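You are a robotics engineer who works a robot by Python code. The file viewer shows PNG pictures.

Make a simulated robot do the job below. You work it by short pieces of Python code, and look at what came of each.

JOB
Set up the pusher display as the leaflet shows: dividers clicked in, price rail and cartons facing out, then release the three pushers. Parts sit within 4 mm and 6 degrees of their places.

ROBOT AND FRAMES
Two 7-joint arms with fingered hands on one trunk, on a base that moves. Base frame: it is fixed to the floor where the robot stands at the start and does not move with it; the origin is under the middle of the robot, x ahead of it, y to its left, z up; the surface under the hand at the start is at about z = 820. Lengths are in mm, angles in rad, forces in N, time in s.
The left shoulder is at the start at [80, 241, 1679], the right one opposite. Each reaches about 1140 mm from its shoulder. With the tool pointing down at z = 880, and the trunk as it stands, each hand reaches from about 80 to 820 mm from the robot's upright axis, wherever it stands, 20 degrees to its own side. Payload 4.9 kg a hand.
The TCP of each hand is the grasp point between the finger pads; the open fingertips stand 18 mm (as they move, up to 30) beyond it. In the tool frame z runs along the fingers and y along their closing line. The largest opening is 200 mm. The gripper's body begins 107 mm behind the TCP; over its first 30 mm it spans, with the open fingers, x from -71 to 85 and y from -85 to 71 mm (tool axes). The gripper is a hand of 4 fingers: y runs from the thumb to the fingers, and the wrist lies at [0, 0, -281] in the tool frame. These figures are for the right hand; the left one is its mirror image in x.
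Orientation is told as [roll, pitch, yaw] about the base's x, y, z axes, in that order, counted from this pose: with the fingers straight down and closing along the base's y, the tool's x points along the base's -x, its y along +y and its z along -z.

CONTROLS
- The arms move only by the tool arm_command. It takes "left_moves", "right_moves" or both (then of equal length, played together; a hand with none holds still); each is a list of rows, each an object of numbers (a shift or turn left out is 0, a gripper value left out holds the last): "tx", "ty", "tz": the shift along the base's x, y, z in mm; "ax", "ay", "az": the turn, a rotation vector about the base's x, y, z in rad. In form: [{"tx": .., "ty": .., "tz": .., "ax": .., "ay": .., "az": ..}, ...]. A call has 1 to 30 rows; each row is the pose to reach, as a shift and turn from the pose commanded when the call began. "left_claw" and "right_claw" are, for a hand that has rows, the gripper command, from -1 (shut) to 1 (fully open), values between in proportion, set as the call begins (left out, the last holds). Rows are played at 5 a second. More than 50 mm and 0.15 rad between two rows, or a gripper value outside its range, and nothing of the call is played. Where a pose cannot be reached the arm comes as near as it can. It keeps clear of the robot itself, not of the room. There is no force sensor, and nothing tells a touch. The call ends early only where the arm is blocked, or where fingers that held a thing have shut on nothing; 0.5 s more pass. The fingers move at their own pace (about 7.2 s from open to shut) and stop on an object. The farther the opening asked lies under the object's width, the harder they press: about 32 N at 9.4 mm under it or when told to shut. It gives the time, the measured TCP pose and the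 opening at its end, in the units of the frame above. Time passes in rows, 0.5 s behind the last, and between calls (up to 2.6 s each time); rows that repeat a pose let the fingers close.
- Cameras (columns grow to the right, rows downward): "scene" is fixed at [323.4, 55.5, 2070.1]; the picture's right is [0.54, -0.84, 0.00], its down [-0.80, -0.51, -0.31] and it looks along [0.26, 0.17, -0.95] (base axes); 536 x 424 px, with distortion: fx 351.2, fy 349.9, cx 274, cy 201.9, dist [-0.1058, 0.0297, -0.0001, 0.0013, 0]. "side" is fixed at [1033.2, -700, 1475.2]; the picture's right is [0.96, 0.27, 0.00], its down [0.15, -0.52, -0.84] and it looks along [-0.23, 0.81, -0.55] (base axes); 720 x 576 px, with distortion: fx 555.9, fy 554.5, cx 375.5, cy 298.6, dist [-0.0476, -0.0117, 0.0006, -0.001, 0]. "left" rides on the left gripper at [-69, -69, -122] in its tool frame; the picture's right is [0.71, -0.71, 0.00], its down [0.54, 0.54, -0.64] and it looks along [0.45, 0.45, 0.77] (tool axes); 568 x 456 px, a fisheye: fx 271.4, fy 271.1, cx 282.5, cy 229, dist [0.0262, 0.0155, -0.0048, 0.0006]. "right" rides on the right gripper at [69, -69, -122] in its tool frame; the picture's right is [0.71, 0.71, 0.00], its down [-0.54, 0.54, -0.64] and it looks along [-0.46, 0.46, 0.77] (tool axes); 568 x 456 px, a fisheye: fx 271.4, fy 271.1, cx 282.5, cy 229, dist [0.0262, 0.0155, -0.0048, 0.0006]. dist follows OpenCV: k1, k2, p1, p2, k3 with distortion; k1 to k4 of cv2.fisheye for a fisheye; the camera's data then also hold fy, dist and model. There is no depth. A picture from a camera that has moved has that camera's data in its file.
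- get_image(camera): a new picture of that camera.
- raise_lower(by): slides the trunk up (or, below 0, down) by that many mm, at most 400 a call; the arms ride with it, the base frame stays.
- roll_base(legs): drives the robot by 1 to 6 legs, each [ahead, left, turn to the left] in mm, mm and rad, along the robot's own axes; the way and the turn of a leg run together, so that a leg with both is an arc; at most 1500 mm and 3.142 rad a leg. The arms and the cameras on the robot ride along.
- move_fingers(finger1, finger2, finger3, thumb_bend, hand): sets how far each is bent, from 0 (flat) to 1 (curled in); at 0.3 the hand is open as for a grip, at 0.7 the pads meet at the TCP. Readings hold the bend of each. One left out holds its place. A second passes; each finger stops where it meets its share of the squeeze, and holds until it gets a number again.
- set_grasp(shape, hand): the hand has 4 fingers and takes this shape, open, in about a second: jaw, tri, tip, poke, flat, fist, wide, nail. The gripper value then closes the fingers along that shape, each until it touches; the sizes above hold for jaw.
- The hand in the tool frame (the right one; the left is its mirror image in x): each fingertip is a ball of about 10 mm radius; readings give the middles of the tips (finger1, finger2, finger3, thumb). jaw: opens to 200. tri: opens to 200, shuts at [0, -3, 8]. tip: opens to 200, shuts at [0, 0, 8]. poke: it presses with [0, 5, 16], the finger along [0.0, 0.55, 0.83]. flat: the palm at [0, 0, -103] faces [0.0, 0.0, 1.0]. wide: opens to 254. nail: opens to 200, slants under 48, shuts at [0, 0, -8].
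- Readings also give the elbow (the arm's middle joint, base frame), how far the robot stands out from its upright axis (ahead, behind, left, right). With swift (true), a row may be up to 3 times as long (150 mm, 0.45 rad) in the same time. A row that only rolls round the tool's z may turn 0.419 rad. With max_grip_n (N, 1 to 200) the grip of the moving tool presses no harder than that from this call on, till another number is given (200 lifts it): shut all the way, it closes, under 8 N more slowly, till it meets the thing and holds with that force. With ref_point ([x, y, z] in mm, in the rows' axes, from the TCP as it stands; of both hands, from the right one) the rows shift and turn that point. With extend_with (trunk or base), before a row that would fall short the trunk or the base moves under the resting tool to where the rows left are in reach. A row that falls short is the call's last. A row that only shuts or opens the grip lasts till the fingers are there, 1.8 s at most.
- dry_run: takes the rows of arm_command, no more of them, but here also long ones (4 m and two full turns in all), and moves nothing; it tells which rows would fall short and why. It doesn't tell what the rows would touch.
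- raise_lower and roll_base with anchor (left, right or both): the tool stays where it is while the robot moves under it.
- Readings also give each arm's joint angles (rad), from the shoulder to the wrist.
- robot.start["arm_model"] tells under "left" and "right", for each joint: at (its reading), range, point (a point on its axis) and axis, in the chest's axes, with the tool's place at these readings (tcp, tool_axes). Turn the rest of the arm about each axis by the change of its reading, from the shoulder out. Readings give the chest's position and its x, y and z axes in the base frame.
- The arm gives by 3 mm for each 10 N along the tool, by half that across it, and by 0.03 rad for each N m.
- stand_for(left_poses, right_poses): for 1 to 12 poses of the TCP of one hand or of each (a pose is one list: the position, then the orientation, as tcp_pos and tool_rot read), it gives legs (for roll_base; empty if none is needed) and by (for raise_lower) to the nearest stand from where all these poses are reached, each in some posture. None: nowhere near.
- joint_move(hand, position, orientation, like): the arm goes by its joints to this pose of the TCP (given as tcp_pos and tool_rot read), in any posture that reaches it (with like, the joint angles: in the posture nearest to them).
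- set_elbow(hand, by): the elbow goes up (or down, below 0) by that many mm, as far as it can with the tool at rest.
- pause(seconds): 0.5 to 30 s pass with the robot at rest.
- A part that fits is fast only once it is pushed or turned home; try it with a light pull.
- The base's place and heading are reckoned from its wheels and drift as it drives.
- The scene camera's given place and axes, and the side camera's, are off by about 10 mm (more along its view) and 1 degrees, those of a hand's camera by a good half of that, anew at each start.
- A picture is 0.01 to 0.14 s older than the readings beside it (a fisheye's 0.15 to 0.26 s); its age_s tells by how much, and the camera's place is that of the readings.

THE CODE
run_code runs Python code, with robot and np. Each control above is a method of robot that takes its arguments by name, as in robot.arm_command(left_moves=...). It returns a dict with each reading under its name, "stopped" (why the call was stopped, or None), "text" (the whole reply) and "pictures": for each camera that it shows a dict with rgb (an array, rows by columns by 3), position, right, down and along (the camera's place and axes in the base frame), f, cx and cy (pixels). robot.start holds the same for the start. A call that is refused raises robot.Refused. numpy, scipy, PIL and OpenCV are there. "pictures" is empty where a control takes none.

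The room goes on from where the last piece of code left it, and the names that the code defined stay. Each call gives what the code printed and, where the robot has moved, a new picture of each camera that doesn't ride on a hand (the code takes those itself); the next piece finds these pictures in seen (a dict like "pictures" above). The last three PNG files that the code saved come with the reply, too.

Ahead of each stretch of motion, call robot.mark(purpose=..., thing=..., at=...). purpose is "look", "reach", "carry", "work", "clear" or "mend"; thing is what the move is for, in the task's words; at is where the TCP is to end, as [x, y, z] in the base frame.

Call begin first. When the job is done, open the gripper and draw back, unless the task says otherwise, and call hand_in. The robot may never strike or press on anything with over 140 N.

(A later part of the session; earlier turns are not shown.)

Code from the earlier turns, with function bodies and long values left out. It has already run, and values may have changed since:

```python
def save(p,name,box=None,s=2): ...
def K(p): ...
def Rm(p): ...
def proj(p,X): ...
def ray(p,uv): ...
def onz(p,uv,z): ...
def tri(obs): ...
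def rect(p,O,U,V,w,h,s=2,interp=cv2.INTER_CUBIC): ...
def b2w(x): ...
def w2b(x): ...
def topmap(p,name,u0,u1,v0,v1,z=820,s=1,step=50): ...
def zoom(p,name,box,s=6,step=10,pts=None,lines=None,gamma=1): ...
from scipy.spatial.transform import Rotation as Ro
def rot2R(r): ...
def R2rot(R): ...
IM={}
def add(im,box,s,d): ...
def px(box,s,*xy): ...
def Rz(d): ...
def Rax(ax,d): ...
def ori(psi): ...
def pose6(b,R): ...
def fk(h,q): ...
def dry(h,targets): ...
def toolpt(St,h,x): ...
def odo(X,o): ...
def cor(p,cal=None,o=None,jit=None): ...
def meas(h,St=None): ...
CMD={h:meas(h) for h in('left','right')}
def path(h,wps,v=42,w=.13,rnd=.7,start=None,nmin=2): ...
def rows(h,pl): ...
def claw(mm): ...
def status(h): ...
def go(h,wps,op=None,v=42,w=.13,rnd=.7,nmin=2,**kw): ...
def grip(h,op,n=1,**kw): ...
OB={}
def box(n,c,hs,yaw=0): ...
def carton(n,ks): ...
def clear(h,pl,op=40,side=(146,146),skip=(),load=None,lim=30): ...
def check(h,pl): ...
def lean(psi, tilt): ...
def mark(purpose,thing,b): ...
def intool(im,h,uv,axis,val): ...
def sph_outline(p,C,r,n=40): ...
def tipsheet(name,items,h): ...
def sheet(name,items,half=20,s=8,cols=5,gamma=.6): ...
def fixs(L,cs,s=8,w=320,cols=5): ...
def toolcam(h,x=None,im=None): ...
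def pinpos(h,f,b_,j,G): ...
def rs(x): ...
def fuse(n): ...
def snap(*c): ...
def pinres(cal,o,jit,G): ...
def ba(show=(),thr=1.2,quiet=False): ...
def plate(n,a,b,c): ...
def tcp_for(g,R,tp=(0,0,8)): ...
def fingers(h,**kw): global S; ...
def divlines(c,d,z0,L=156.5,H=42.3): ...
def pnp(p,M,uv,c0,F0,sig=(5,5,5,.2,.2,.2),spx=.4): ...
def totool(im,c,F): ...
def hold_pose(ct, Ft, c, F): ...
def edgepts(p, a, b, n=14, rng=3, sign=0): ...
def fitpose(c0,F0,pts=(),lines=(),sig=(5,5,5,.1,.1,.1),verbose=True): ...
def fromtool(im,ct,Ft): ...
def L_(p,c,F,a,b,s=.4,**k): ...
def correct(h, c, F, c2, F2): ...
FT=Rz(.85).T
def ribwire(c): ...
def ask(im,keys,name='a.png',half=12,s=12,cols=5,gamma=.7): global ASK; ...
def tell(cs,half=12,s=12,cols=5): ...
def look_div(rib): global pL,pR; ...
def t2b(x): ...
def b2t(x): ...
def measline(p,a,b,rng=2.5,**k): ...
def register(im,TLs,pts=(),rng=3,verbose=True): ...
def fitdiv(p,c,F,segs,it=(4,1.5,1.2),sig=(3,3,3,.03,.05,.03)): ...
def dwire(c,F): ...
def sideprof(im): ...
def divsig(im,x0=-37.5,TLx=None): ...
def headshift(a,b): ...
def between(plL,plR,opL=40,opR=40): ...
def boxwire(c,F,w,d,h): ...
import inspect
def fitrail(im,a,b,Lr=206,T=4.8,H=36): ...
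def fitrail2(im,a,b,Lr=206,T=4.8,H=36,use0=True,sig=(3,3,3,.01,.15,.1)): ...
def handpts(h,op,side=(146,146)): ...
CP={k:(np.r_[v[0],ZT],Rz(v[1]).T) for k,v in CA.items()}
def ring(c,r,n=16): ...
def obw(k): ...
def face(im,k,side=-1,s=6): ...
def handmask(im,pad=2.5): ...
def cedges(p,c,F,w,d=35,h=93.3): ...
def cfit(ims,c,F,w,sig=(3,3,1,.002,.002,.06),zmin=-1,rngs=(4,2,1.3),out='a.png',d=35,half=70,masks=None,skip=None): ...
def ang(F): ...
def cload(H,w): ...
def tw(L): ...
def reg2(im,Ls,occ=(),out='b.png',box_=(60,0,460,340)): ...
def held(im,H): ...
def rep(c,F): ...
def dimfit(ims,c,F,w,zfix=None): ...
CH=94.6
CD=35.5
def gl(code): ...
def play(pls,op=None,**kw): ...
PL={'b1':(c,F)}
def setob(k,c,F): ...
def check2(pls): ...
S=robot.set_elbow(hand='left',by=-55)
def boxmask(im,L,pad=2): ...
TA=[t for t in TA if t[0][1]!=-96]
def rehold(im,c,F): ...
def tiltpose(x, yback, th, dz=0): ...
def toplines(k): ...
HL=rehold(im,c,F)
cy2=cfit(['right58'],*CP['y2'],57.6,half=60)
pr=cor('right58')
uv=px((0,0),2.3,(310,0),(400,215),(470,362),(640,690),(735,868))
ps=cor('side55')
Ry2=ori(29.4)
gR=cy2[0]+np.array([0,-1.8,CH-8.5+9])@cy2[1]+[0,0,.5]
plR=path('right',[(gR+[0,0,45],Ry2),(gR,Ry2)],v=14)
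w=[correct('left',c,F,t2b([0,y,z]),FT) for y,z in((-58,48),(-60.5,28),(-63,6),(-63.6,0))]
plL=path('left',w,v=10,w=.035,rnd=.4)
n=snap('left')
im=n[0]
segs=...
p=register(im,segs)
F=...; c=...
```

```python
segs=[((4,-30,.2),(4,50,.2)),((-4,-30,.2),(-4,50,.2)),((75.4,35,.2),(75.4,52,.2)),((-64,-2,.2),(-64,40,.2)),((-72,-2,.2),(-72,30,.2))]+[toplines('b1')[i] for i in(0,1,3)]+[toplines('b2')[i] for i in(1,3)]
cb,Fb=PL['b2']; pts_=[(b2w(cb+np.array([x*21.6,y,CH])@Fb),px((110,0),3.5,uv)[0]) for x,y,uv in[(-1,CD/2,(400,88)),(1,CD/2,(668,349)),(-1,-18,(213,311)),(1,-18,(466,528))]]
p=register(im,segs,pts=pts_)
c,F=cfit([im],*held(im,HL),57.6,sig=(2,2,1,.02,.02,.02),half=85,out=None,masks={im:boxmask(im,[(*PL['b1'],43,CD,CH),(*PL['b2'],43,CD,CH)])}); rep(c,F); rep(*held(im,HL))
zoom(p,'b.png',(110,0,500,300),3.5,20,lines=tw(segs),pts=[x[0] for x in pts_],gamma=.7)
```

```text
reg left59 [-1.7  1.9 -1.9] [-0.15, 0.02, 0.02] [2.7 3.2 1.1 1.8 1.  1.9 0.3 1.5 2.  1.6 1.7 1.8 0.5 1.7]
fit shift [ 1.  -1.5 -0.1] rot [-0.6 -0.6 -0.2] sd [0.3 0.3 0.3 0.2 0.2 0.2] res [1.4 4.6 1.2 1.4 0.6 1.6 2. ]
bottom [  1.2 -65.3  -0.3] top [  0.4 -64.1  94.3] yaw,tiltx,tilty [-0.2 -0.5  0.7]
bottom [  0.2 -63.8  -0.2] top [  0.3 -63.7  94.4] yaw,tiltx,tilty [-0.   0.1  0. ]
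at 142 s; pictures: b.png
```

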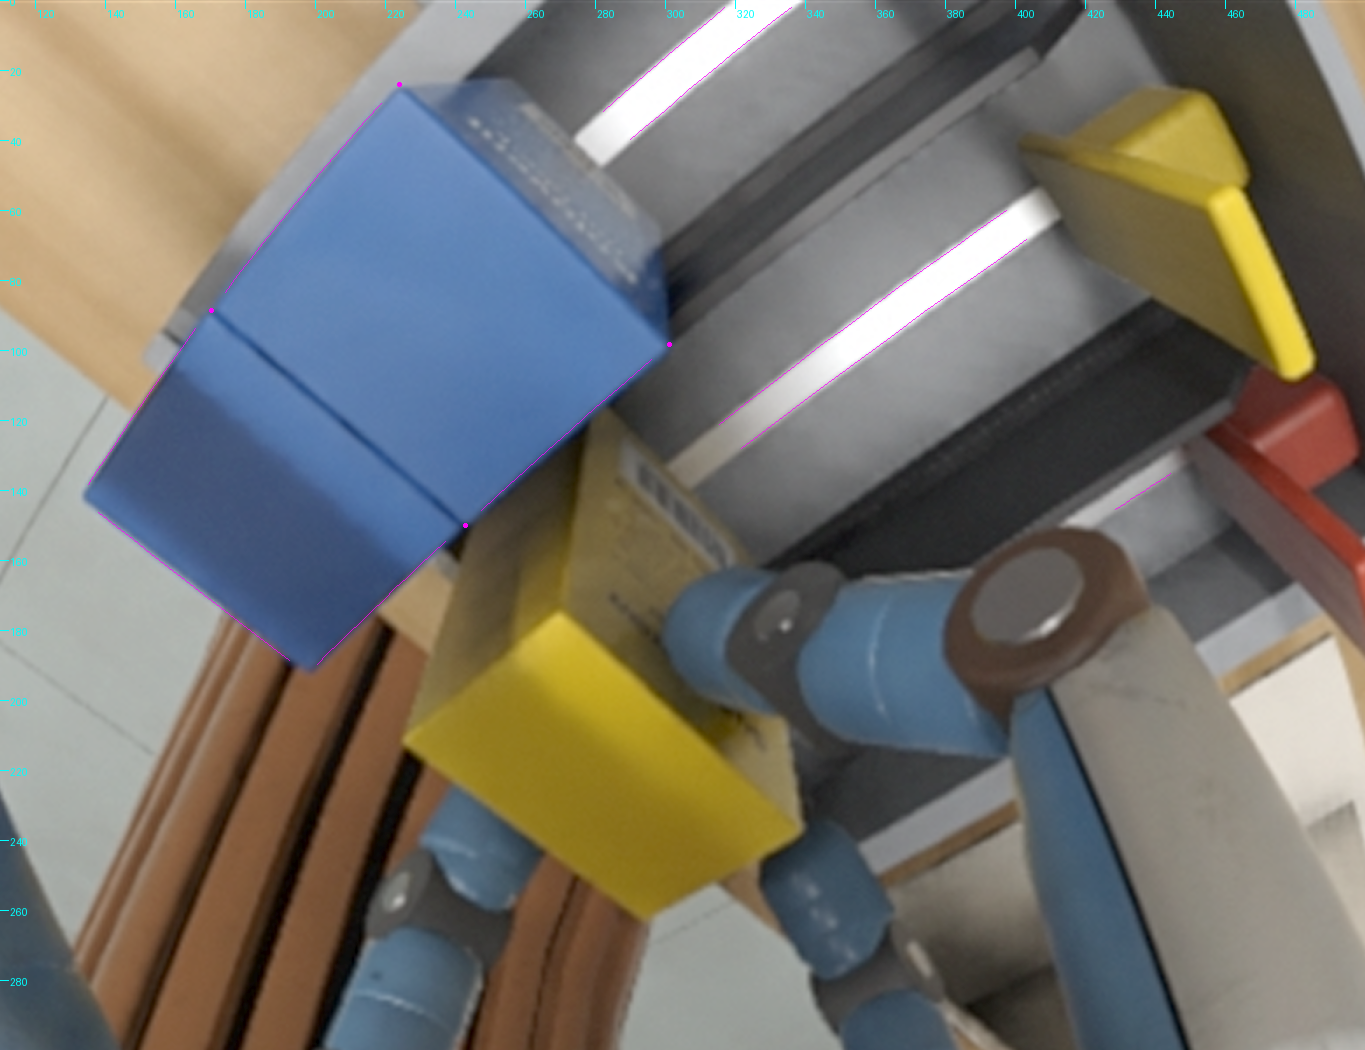

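```python
mark('clear','yellow carton',[-460,690,965])
fingers('left',finger2=.585,thumb_bend=.585)
n=snap('left'); im=n[0]
p=register(im,segs,pts=[])
PL['y1']=cfit([im],t2b([.3,-64,.5]),FT,57.6,sig=(2,2,.5,.003,.003,.02),half=85,out=None,zmin=20,masks={im:boxmask(im,[(*PL['b1'],43,CD,CH),(*PL['b2'],43,CD,CH)])}); rep(*PL['y1']); setob('y1',*PL['y1'])
pL0=CMD['left'][0]
plL=path('left',[(pL0+[0,0,45],None),(pL0+[-30,10,72],None),([-400,680,985],ori(91)),([-460,690,965],None)],v=38)
clear('left',plL,op=60,side=(140,52)); check2({'left':plL,'right':plR})
assert abs(S['right_fingertips'][0][0])<58
play({'left':plL,'right':plR})
n=snap('left','right')
zoom(cor(n[0]),'b.png',(0,0,568,456),2.3,50,lines=tw(TA))
cy2=cfit([n[1]],*cy2,57.6,half=85); print(totool(n[1],cy2[0]+[0,0,CH],cy2[1])[0])
```

```text
left tcp [-134.8  600.7  917.8] err [-0.4 -2.4  0.7] roterr [-0.02, -0.08, -0.27] w 130.8 elbow [ 198.8  541.6 1425.7] q [-1.22, 1.323, 2.564, 2.248, -0.723, -1.093, 1.789] 
  tips [[-139.2, 0.4, -9.8], [0.1, 37.1, 9.0], [52.1, -1.1, 8.4], [-0.6, -39.0, 8.1]] bend [0.07, 0.59, 0.53, 0.58] chest z 1569.1 t 143.3
snap ['left60']
reg left60 [-1.6  1.  -2. ] [-0.06, 0.06, 0.14] [1.1 1.7 5.  2.1 1.5 0.2 1.  0.3 0.8 0.4]
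fit shift [-0.4  0.7 -0.2] rot [ 0.  -0.1 -0.2] sd [0.3 0.3 0.3 0.1 0.1 0.2] res [1.4 1.5 1.4 2.1 1.6 2.1 1.2]
bottom [ -0.1 -63.3   0.3] top [ -0.2 -63.4  94.9] yaw,tiltx,tilty [-0.2 -0.1 -0. ]
clear 12 {'y1': (8, 'f2tip', 0)}
12 every row is in reach
left fingertips at the last pose, as now bent (base frame): [[414.0, 812.0, 976.0], [433.0, 670.0, 957.0], [487.0, 636.0, 958.0], [503.0, 699.0, 958.0]]
right fingertips at the last pose, as now bent (base frame): [[1092.0, -48.0, 904.0], [1092.0, 19.0, 904.0], [1156.0, 31.0, 904.0], [1158.0, -34.0, 904.0]]
left max step 37.5 0.012
right max step 13.1 0.004
left tcp [-462.7  688.3  965.9] err [-2.7 -1.7  0.9] roterr [-0.23, -0.12, 0.07] w 130.9 elbow [ -54.1  709.5 1307.6] q [-0.496, 0.991, 2.019, 2.026, -0.859, -1.489, 1.445] 
  tips [[-139.2, 0.4, -9.8], [-0.1, 38.4, 8.1], [52.1, -1.1, 8.4], [-0.6, -39.0, 8.1]] bend [0.07, 0.58, 0.53, 0.58] chest z 1569.9 t 146.2
right tcp [ 424.4 1042.   913.2] err [-1.  -0.1  0.7] roterr [-0.07, 0.36, 0.02] w 52.1 elbow [ 542.8  660.9 1326.2] q [0.846, 1.0, -1.623, 1.138, 1.061, -1.297, -1.695] 
  tips [[52.1, -0.6, 8.2], [0.2, 42.2, 8.2], [-49.3, 0.0, 7.4], [0.3, -42.4, 8.1]] bend [0.53, 0.57, 0.54, 0.57] chest z 1569.9 t 146.2
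snap ['left61', 'right61']
fit shift [-0.1  0.3  0.7] rot [-0.1 -0.  -0. ] sd [0.2 0.2 0.3 0.1 0.1 0.2] res [0.9 1.2 0.9 1.1 1.9 0.7 2.6 2.5 0.6]
[ 1.   1.3 -0.1]
at 146 s; pictures: scene, side, b.png, a.png
```

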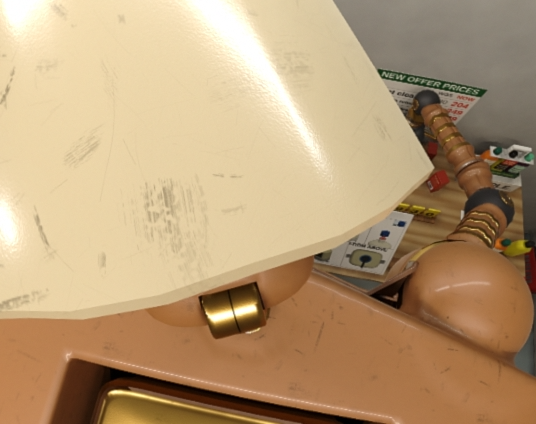

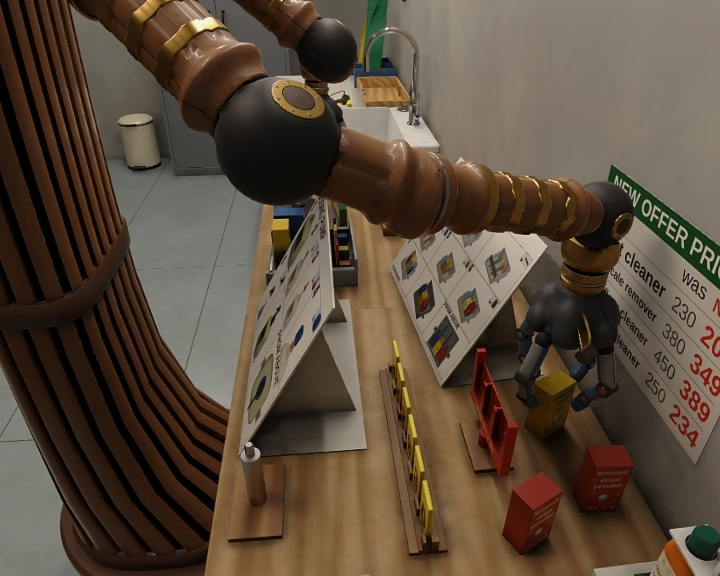

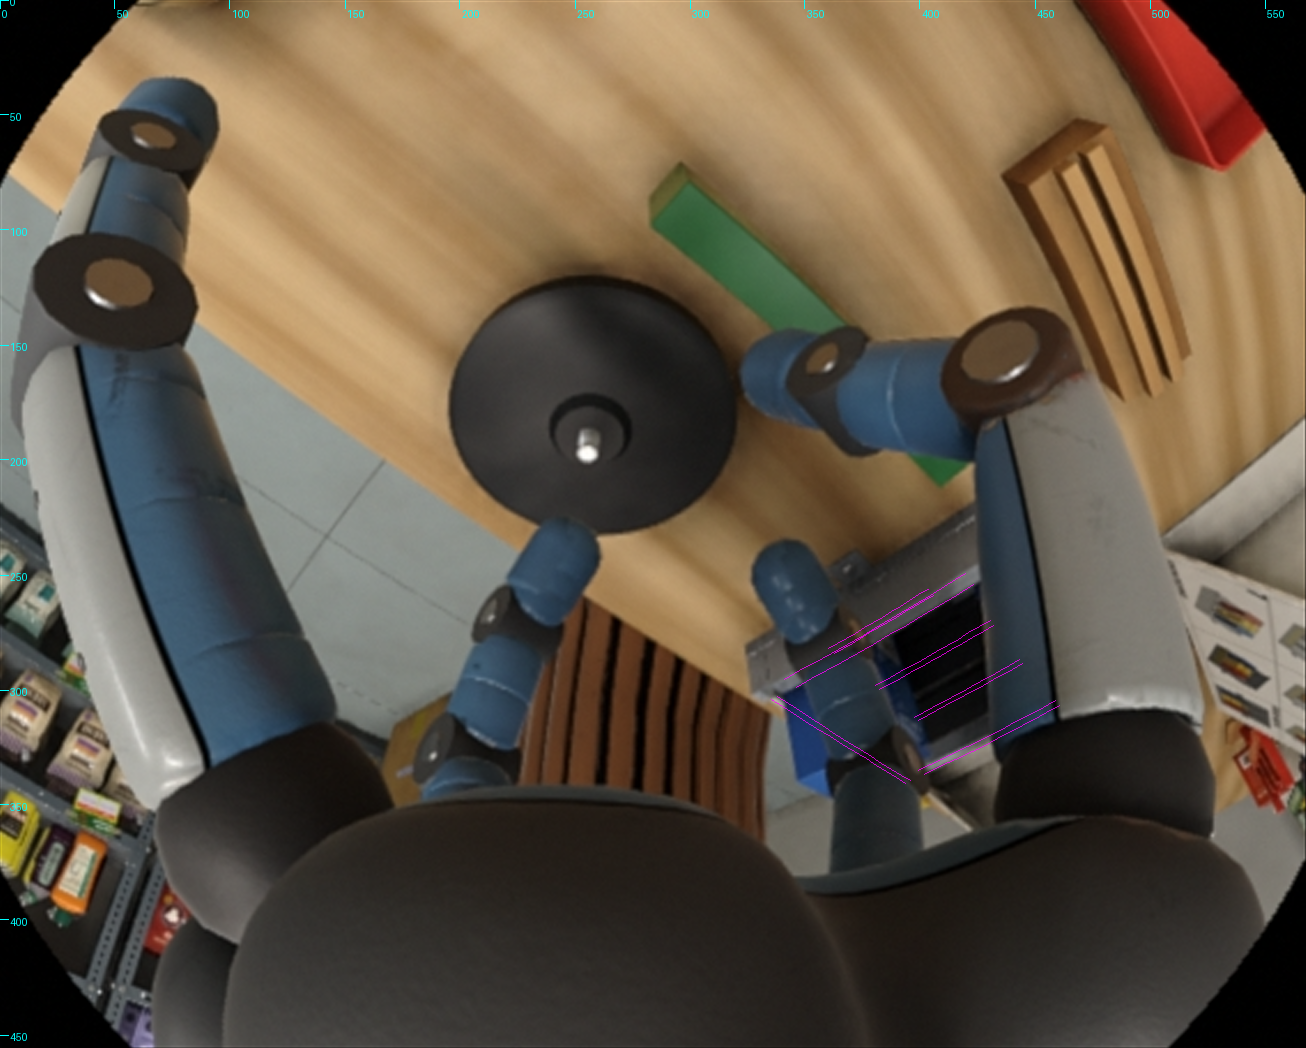

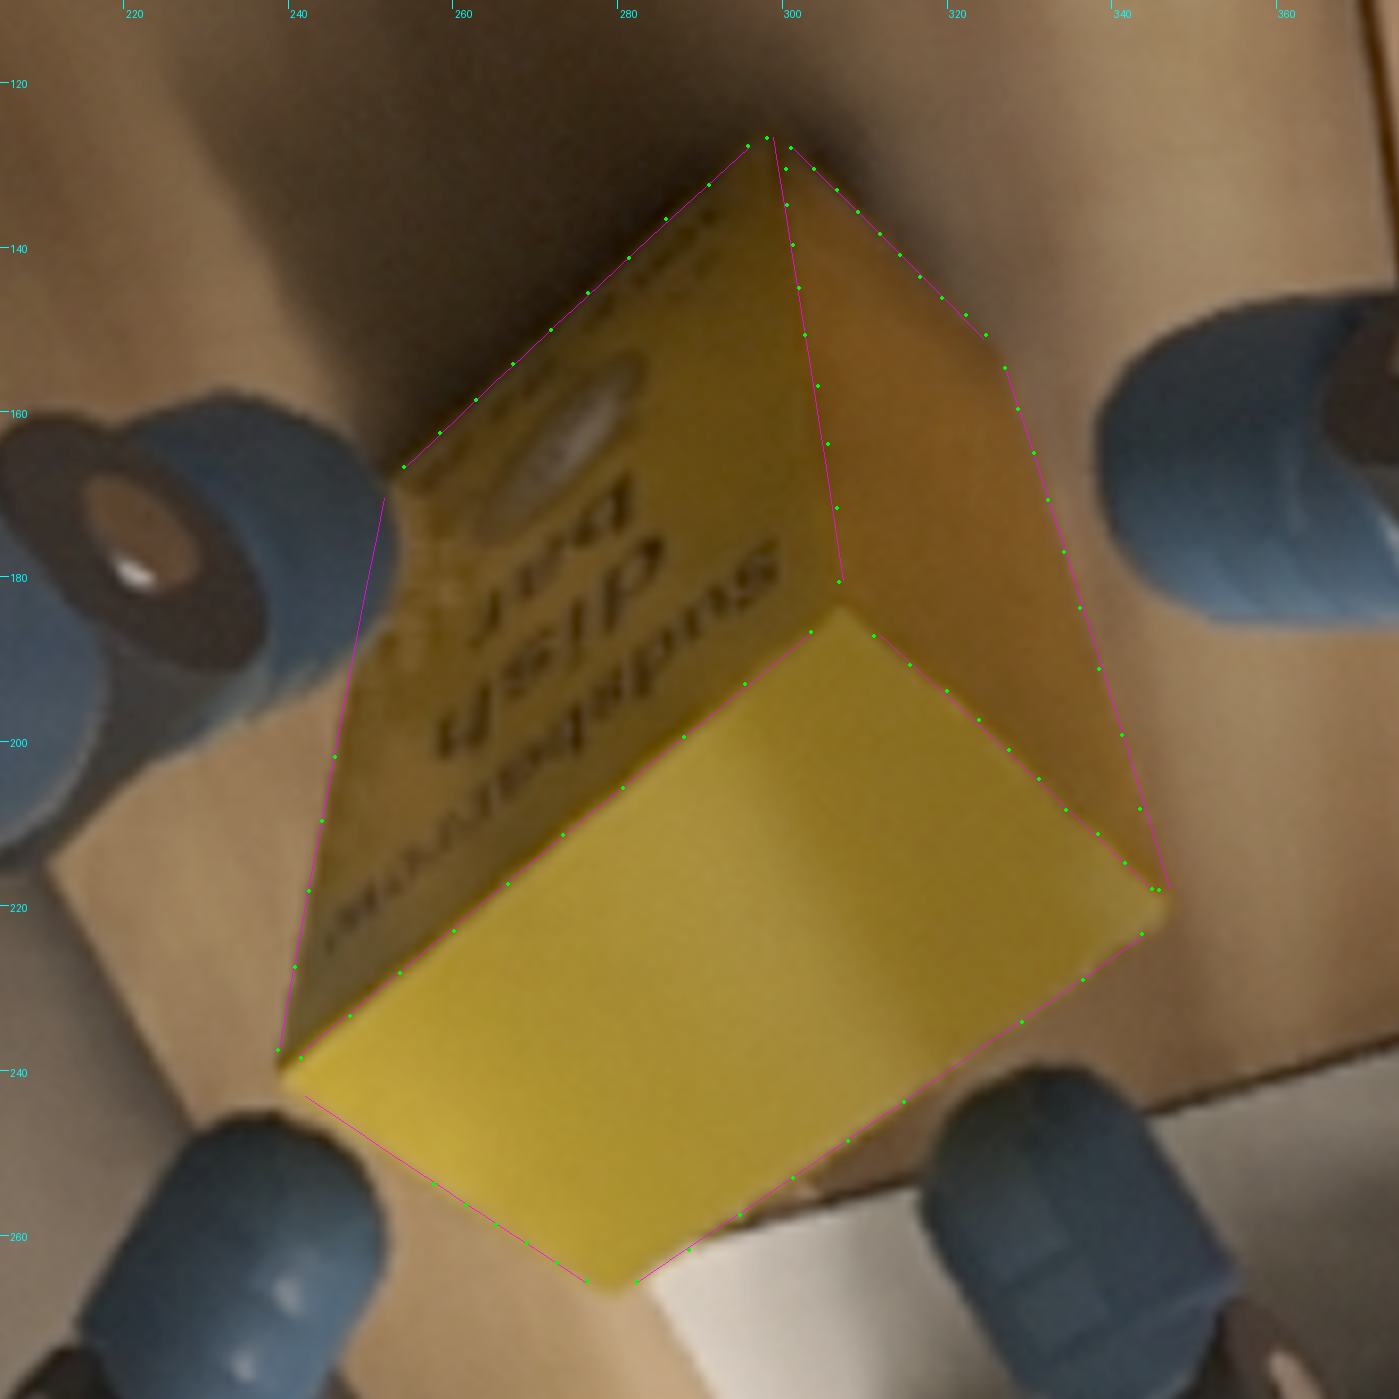

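```python
S=robot.set_elbow(hand='left',by=-190); print(S['stopped']); status('left')
mark('reach','yellow carton',CMD['right'][0])
fingers('right',finger2=.65,thumb_bend=.65)
n=snap('right'); im=n[0]
c,F=cfit([im],*cy2,57.6,sig=(3,3,1.5,.05,.05,.06),half=85); HR=totool(im,c,F); print(c,ang(F),HR[0])
OB.pop('y2')
ch,Fh=tiltpose(0,6,15,56); ph,Rh=hold_pose(*HR,ch,Fh); print(ph)
pR0=CMD['right'][0]
def tilted(psi,t): return Rax(b2w(FT[0]),-t)@ori(psi)
plR=path('right',[(pR0+[0,-2,45],None),(pR0+[0,-15,140],ori(25)),([395,900,1062],ori(0)),([60,855,1035],tilted(-55,3)),([-115,830,1045],tilted(-80,9)),([-137,745,1045],Rh),(ph+[0,14,50],Rh),(ph,Rh)],v=45,w=.14)
clear('right',plR,op=35,side=(52,50),load=cload(HR,58)); check2({'right':plR})
```

```text
None
left tcp [-462.7  688.7  966.2] err [-2.7 -1.3  1.2] roterr [-0.23, 0.17, 0.07] w 130.9 elbow [-160.5  426.9 1126.5] q [-1.136, 0.145, 1.937, 2.028, -0.152, -1.97, 2.281] 
  tips [[-139.2, 0.4, -9.8], [-0.1, 38.4, 8.1], [52.1, -1.1, 8.4], [-0.6, -39.0, 8.1]] bend [0.07, 0.58, 0.53, 0.58] chest z 1570.3 t 149.1
right tcp [ 424.1 1042.1  912.9] err [-1.3 -0.   0.4] roterr [-0.01, 0.26, 0.02] w 42.4 elbow [ 541.7  660.8 1325. ] q [0.843, 1.0, -1.621, 1.131, 1.063, -1.295, -1.696] 
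  tips [[52.1, -0.6, 8.2], [0.4, 28.9, 10.6], [-49.3, 0.0, 7.4], [0.3, -23.6, 9.1]] bend [0.53, 0.62, 0.54, 0.65] chest z 1570.3 t 150.4
snap ['right62']
fit shift [0.3 0.1 0.3] rot [-1.9  0.2 -0. ] sd [0.2 0.2 0.3 0.1 0.1 0.2] res [2.3 0.8 0.6 1.4 1.1 0.6 2.8 2.2 0.6]
[ 423.4 1041.3  817.9] [119.3  -1.8  -0.9] [ 1.   0.8 93.8]
[-136.8  671.   980.9]
clear 24 {'wall': (15, 'f3a', 0), 'bench': (19, 'load', 0), 'redstand': (16, 'load', 4), 'b2': (18, 'load', 23), 'y1': (17, 'load', 23), 'div1': (12, 'load', 23), 'div2': (12, 'load', 23), 'b1': (25, 'load', 23)}
24 every row is in reach
right fingertips at the last pose, as now bent (base frame): [[550.0, 424.0, 972.0], [596.0, 386.0, 964.0], [589.0, 330.0, 973.0], [548.0, 367.0, 977.0]]
right max step 44.3 0.136
at 150 s; pictures: scene, side, a.png
```

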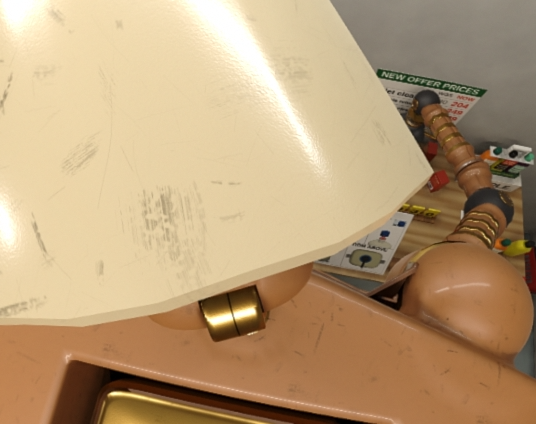

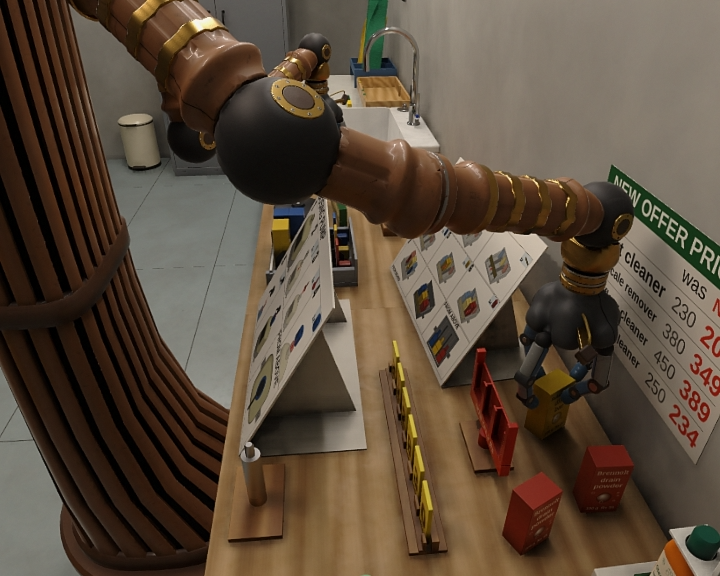

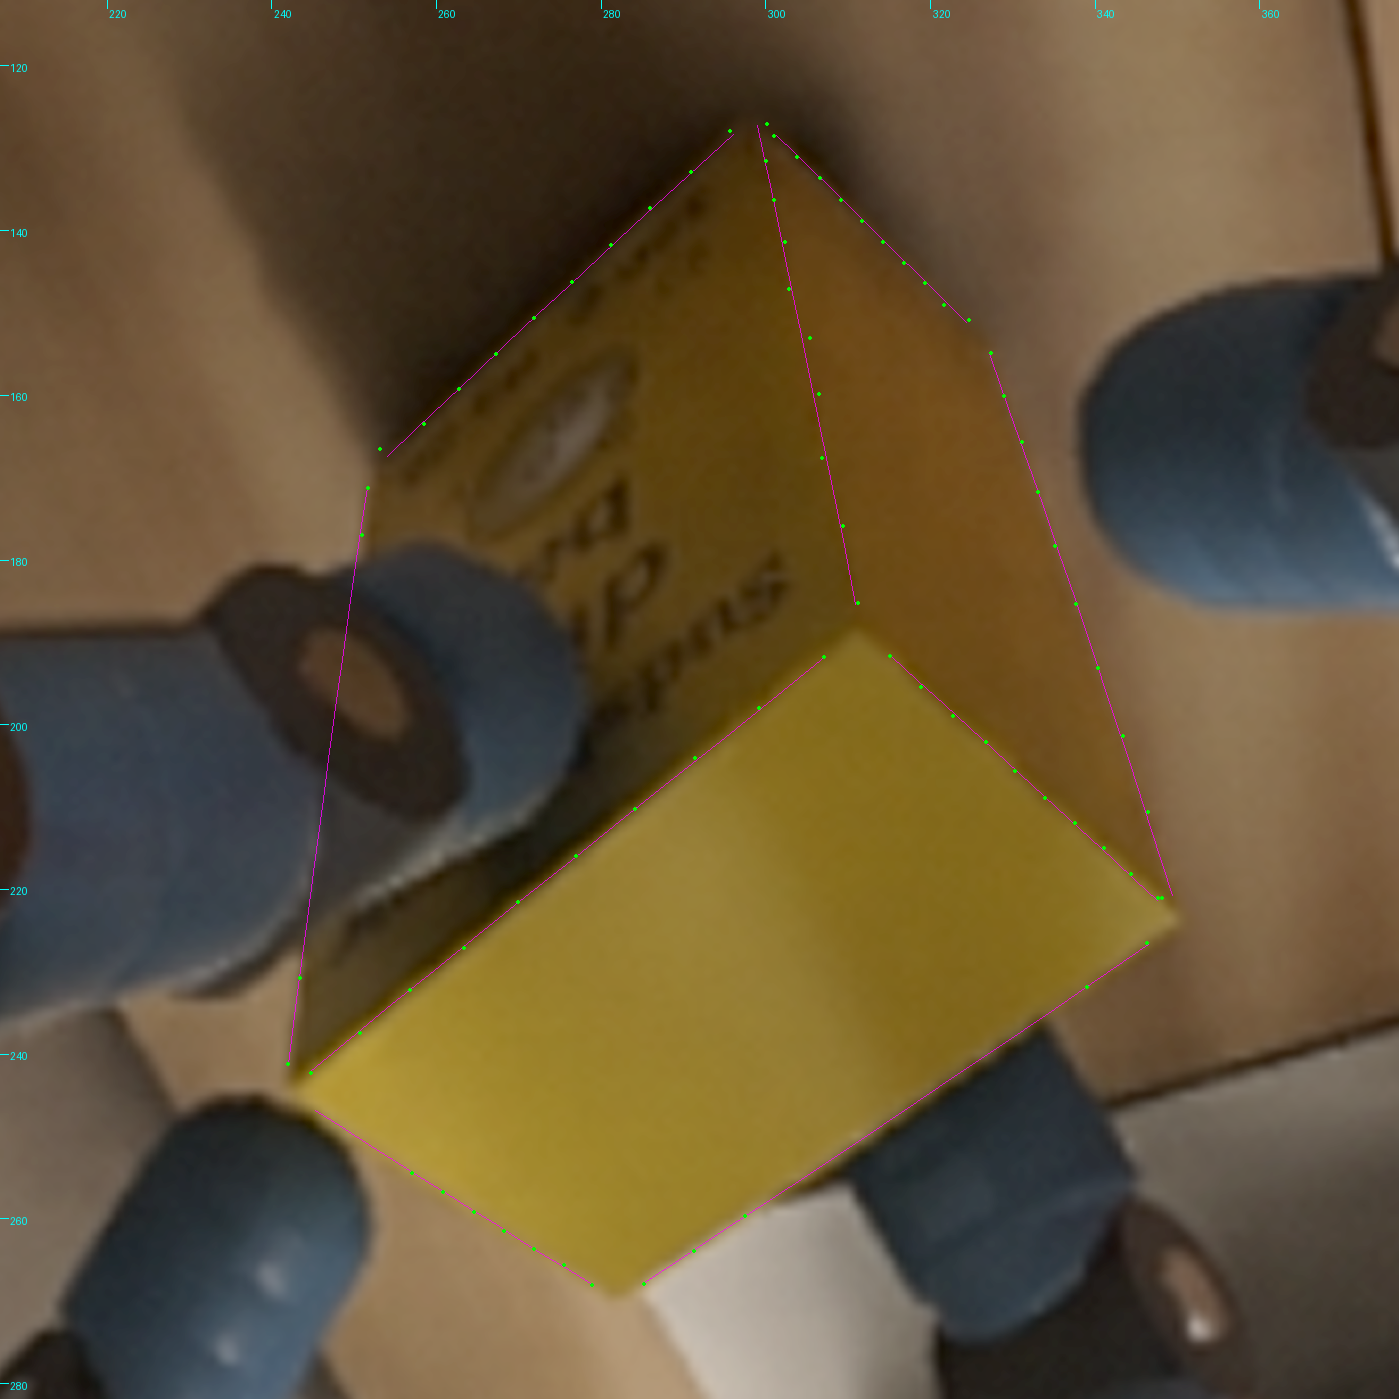

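```python
plR=path('right',[(pR0+[0,-2,45],None),(pR0+[0,-12,152],ori(25)),([395,900,1070],ori(0)),([60,855,1038],tilted(-55,3)),([-115,830,1045],tilted(-80,9)),([-137,745,1045],Rh),(ph+[0,14,50],Rh),(ph,Rh)],v=44,w=.13)
clear('right',plR,op=35,side=(52,50),load=cload(HR,58)); check2({'right':plR})
mark('carry','yellow carton',ph+[0,-15,-56])
play({'right':plR})
fingers('right',finger1=0)
n=snap('right','side'); im=n[0]
zoom(cor(im),'b.png',(90,0,530,340),3,20,lines=tw(TA)+boxwire(*fromtool(im,*HR),57.6,CD,CH)+tw(toplines('b1')+toplines('b2')+toplines('y1')),gamma=.7)
```

```text
clear 25 {'wall': (14, 'f3a', 0), 'bench': (18, 'load', 0), 'redstand': (28, 'load', 8), 'b2': (18, 'load', 24), 'y1': (17, 'load', 24), 'div1': (12, 'load', 24), 'div2': (12, 'load', 24), 'b1': (25, 'load', 24)}
25 every row is in reach
right fingertips at the last pose, as now bent (base frame): [[550.0, 424.0, 972.0], [596.0, 386.0, 964.0], [589.0, 330.0, 973.0], [548.0, 367.0, 977.0]]
right max step 43.2 0.127
right tcp [-138.   670.8  982.3] err [-1.2 -0.2  1.4] roterr [-0.03, -0.19, 0.05] w 41.3 elbow [ 273.2  677.7 1234.7] q [0.089, 0.716, -1.494, 1.677, 0.941, -1.721, 1.522] 
  tips [[52.1, -0.6, 8.2], [-0.5, 29.2, 11.0], [-49.3, 0.0, 7.4], [0.0, -21.2, 8.0]] bend [0.53, 0.61, 0.54, 0.65] chest z 1569.1 t 156.6
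right tcp [-137.9  671.1  982.3] err [-1.2  0.1  1.4] roterr [-0.03, -0.19, 0.05] w 72.0 elbow [ 272.2  673.8 1236. ] q [0.089, 0.716, -1.494, 1.677, 0.941, -1.721, 1.52] 
  tips [[85.6, -0.6, 10.0], [1.5, 30.5, 11.9], [-49.3, 0.0, 7.4], [-0.7, -18.1, 4.8]] bend [0.4, 0.6, 0.54, 0.65] chest z 1569.1 t 157.8
snap ['right63', 'side63']
at 158 s; pictures: scene, side, b.png
```

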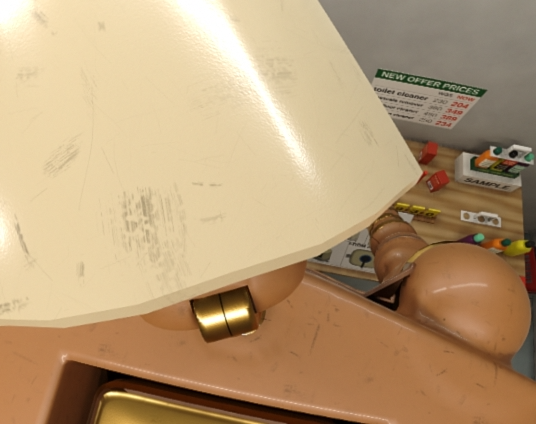

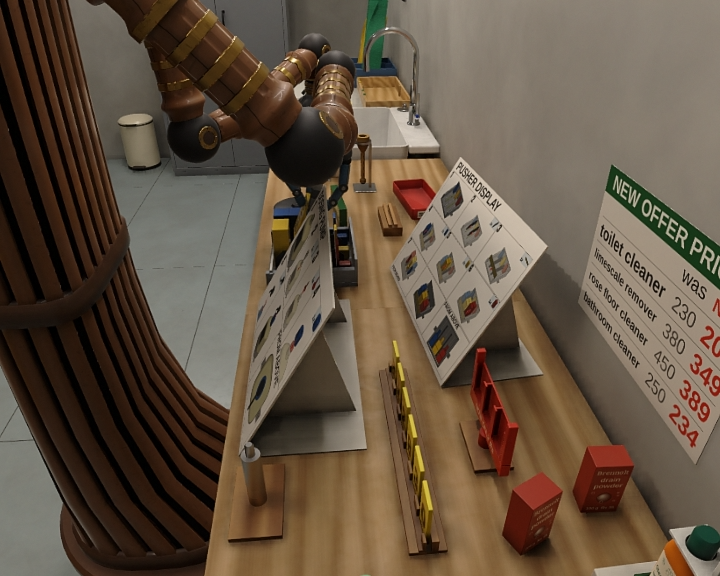

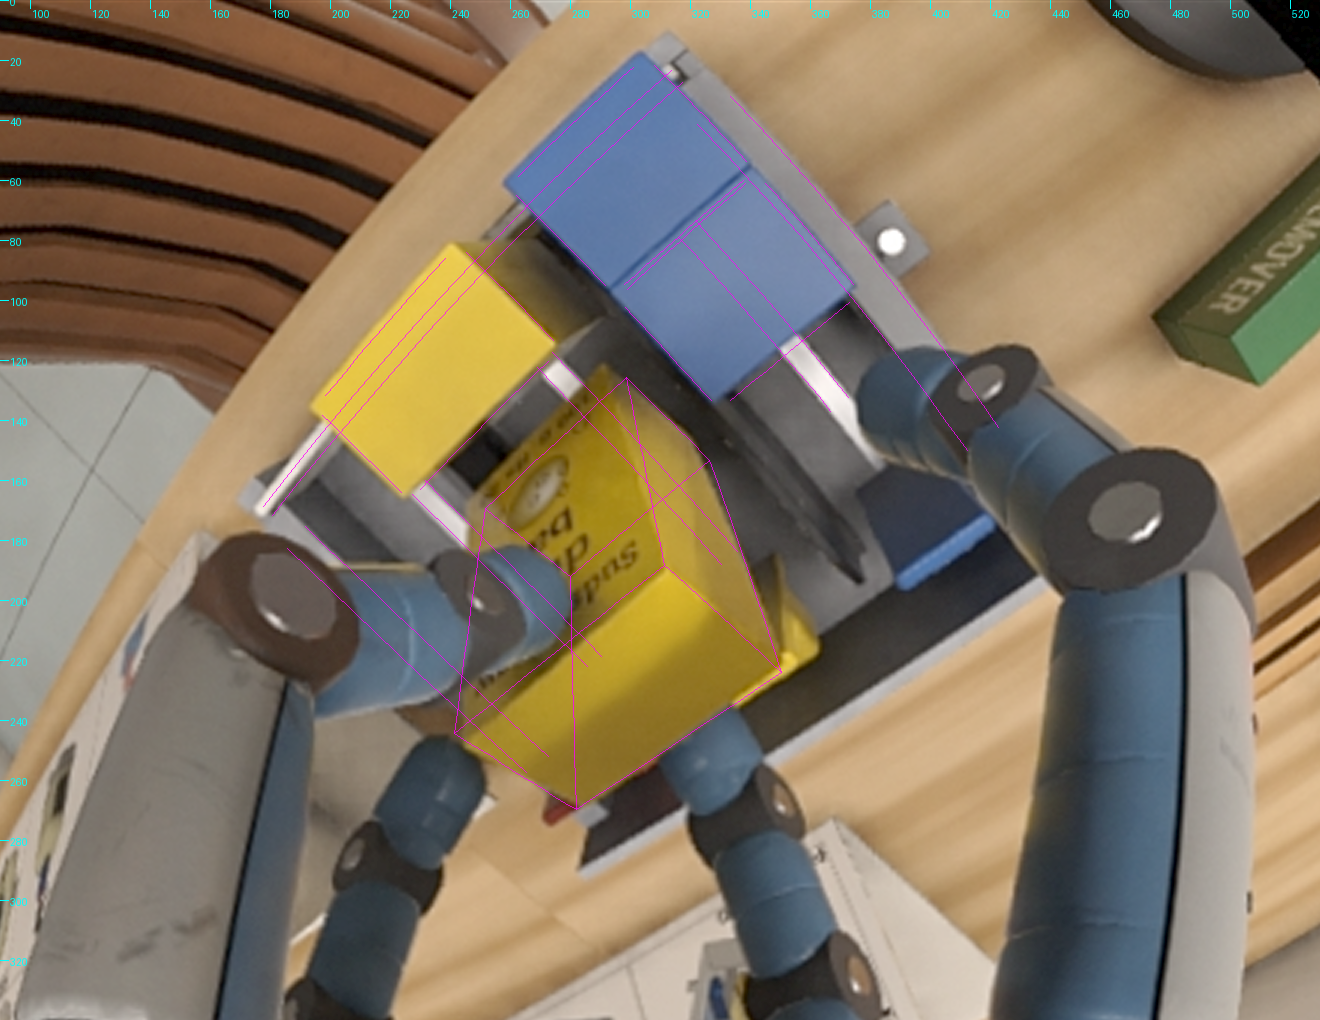

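```python
n=snap('right'); im=n[0]; status('right')
c,F=fromtool(im,*HR)
Q=Ro.from_rotvec(-np.radians(4.5)*FT[0]).as_matrix(); g=c+F[2]*88; c=g+Q@(c-g); F=F@Q.T; HR=totool(im,c,F)
segs=toplines('y1')+[toplines('b1')[i] for i in(0,1,3)]+[toplines('b2')[i] for i in(1,2,3)]+[((-64,12,.2),(-64,50,.2)),((-72,12,.2),(-72,50,.2)),((-105.5,-70,32),(-105.5,60,32)),((45,-81.8,36),(100,-81.8,36)),((45,-86.6,36),(100,-86.6,36))]
p=register(im,segs,rng=4)
c,F=cfit([im],*held(im,HR),57.6,sig=(3,3,1.5,.03,.03,.03),half=85); rep(c,F); HR=rehold(im,c,F)
zoom(p,'b.png',(90,0,530,340),3,20,lines=tw(segs),gamma=.7)
tp_=np.array(S['right_fingertips']); print('tips in carton frame',(tp_-HR[0])@HR[1].T)
```

```text
snap ['right64']
right tcp [-137.9  671.1  982.3] err [-1.2  0.1  1.4] roterr [-0.03, -0.19, 0.05] w 72.0 elbow [ 272.2  673.8 1236. ] q [0.089, 0.716, -1.494, 1.677, 0.941, -1.721, 1.52] 
  tips [[85.6, -0.6, 10.0], [1.5, 30.5, 11.9], [-49.3, 0.0, 7.4], [-0.7, -18.1, 4.8]] bend [0.4, 0.6, 0.54, 0.65] chest z 1569.1 t 157.8
reg right64 [ 0.4  0.9 -2.2] [-0.15, 0.16, 0.16] [2.9 0.4 2.6 1.4 0.5 1.8 2.1 1.3 4.7 2.8 1.4 3.1 3.5 2.9 2.3]
fit shift [ 0.  -0.8  1. ] rot [-0.4 -0.6  2. ] sd [0.2 0.2 0.3 0.1 0.1 0.2] res [1.1 0.7 3.2 0.7 3.7 1.8 2.7 0.6 1.4]
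bottom [ -0.5 -16.6  62.1] top [ -1.9  15.2 151.2] yaw,tiltx,tilty [ 2.1 -0.8 19.6]
tips in carton frame [[-84.   -1.2  83. ]
 [  1.1  27.   84.3]
 [ 50.9  -5.5  84.5]
 [  1.7 -22.2  85.3]]
at 158 s; pictures: a.png, b.png
```

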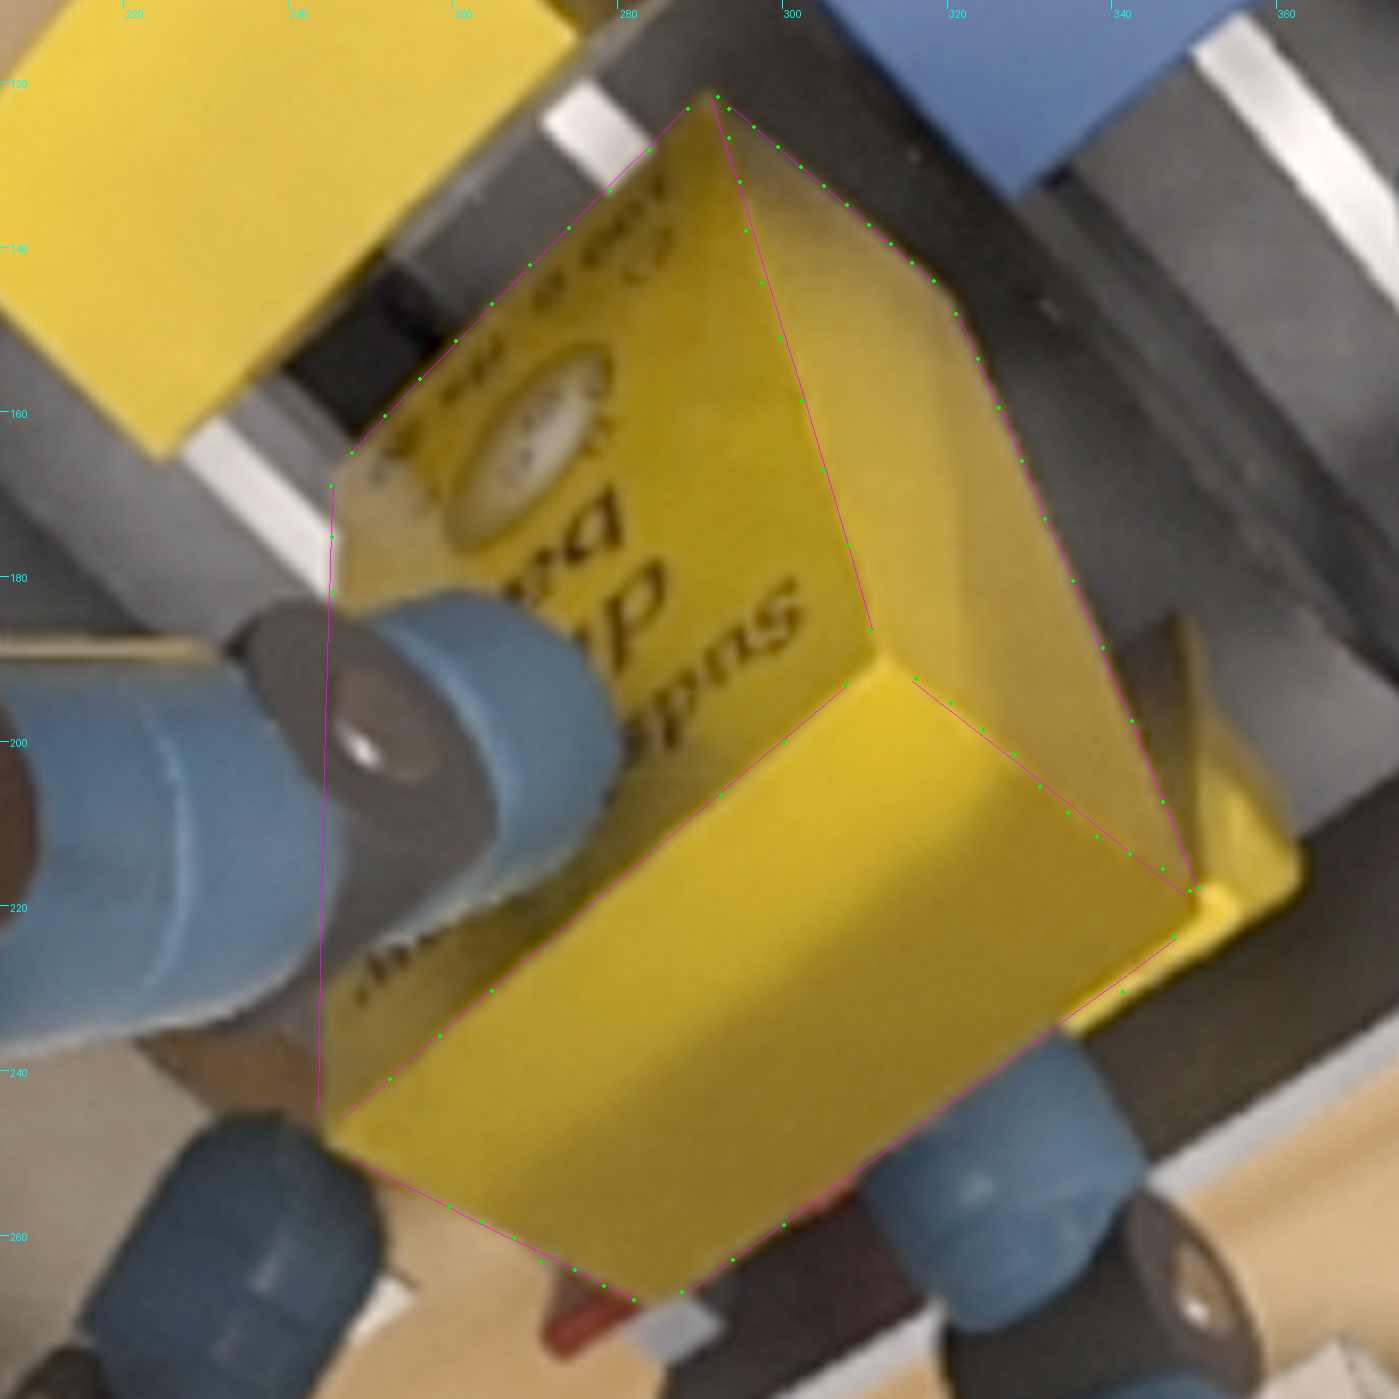

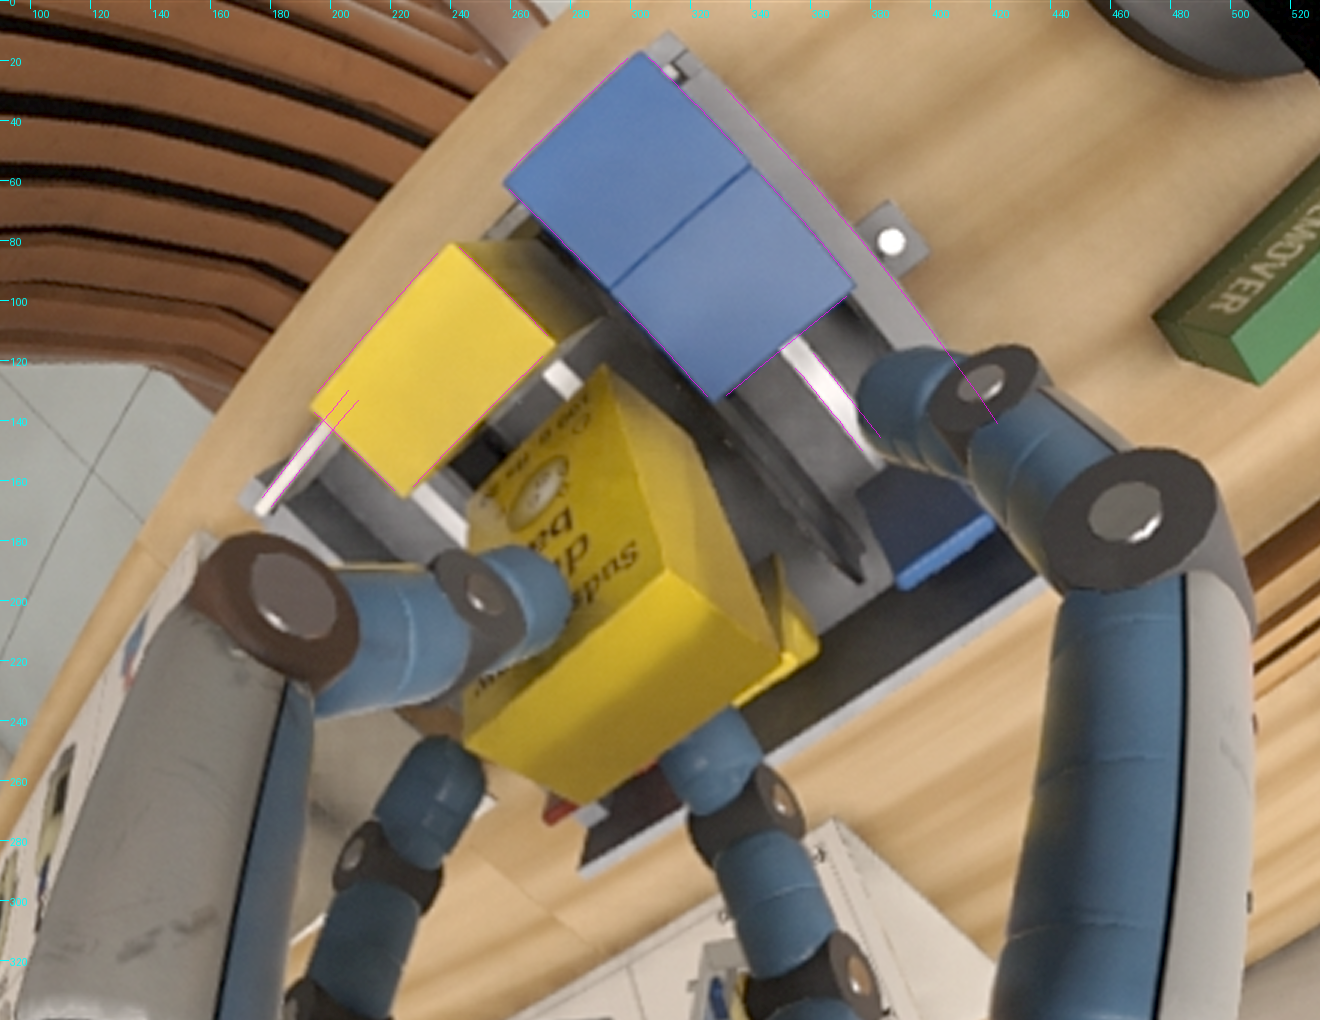

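```python
w=[correct('right',c,F,*tiltpose(-.1,y,15,z)) for y,z in((3,48),(-3,24),(-8.5,5),(-9.2,0))]
plR=path('right',w,v=9,w=.03,rnd=.4); check2({'right':plR})
clear('right',plR[:4],op=(30.5,23.),side=(86,50),load=cload(HR,58)); clear('right',plR,op=(38.,24.),side=(146,50),load=cload(HR,58))
play({'right':plR})
n=snap('right','side','left'); im=n[0]
zoom(cor(im),'b.png',(90,0,530,340),3,20,lines=tw(segs)+boxwire(*fromtool(im,*HR),57.6,CD,CH),gamma=.7)
```

```text
10 every row is in reach
right fingertips at the last pose, as now bent (base frame): [[525.0, 447.0, 915.0], [583.0, 381.0, 909.0], [573.0, 321.0, 917.0], [539.0, 362.0, 923.0]]
right max step 8.9 0.03
Traceback (most recent call last):
  File "code126", line 3, in <module>
    clear('right',plR[:4],op=(30.5,23.),side=(86,50),load=cload(HR,58)); clear('right',plR,op=(38.,24.),side=(146,50),load=cload(HR,58))
    ~~~~~^^^^^^^^^^^^^^^^^^^^^^^^^^^^^^^^^^^^^^^^^^^^^^^^^^^^^^^^^^^^^^
  File "code18", line 78, in clear
    nm,c,r=handpts(h,op[i] if np.ndim(op) else op,side)
                     ~~^^^
IndexError: tuple index out of range
at 158 s; pictures: scene, side
```

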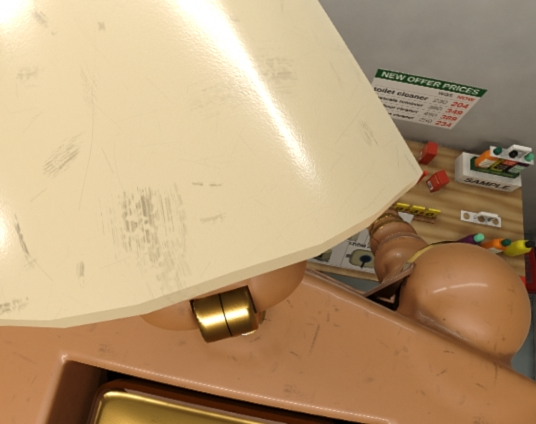

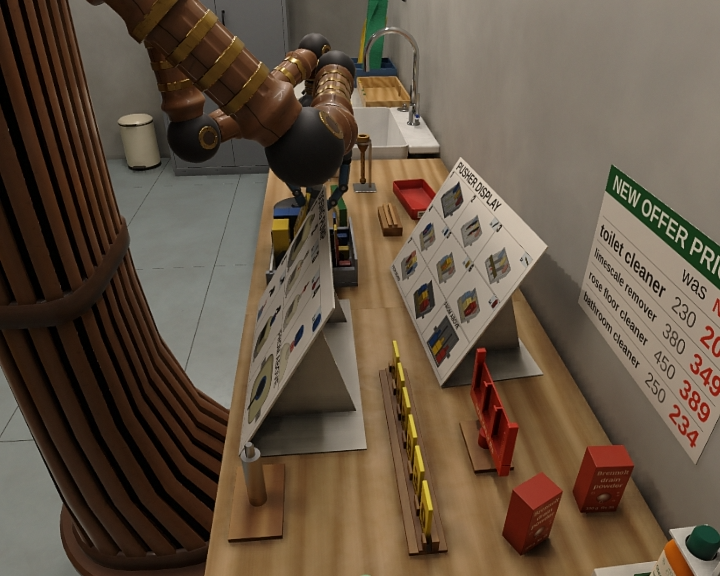

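```python
exec(inspect.getsource(clear).replace("op[i] if np.ndim(op) else op","op[i] if isinstance(op,(list,np.ndarray)) else op").replace("round(float(d[j]))","round(float(d[j]),1)"))
clear('right',plR[:4],op=(30.5,23.),side=(86,50),load=cload(HR,58)); clear('right',plR,op=(38.,24.),side=(146,50),load=cload(HR,58)); clear('right',plR,op=(38.,24.),side=(146,50))
```

```text
clear 4 {'b1': (21.5, 'load', 0), 'b2': (17.7, 'load', 0), 'y1': (10.2, 'load', 0), 'div1': (7.0, 'load', 3), 'div2': (6.3, 'load', 3)}
clear 10 {'b1': (18.1, 'load', 9), 'b2': (17.7, 'load', 0), 'y1': (0.2, 'thtip', 9), 'div1': (6.9, 'load', 9), 'div2': (6.0, 'load', 7), 'py': (14.4, 'f2b', 9), 'bench': (13.7, 'load', 9)}
clear 10 {'py': (14.4, 'f2b', 9), 'y1': (0.2, 'thtip', 9)}
at 158 s; pictures: none, as the robot has not moved
```

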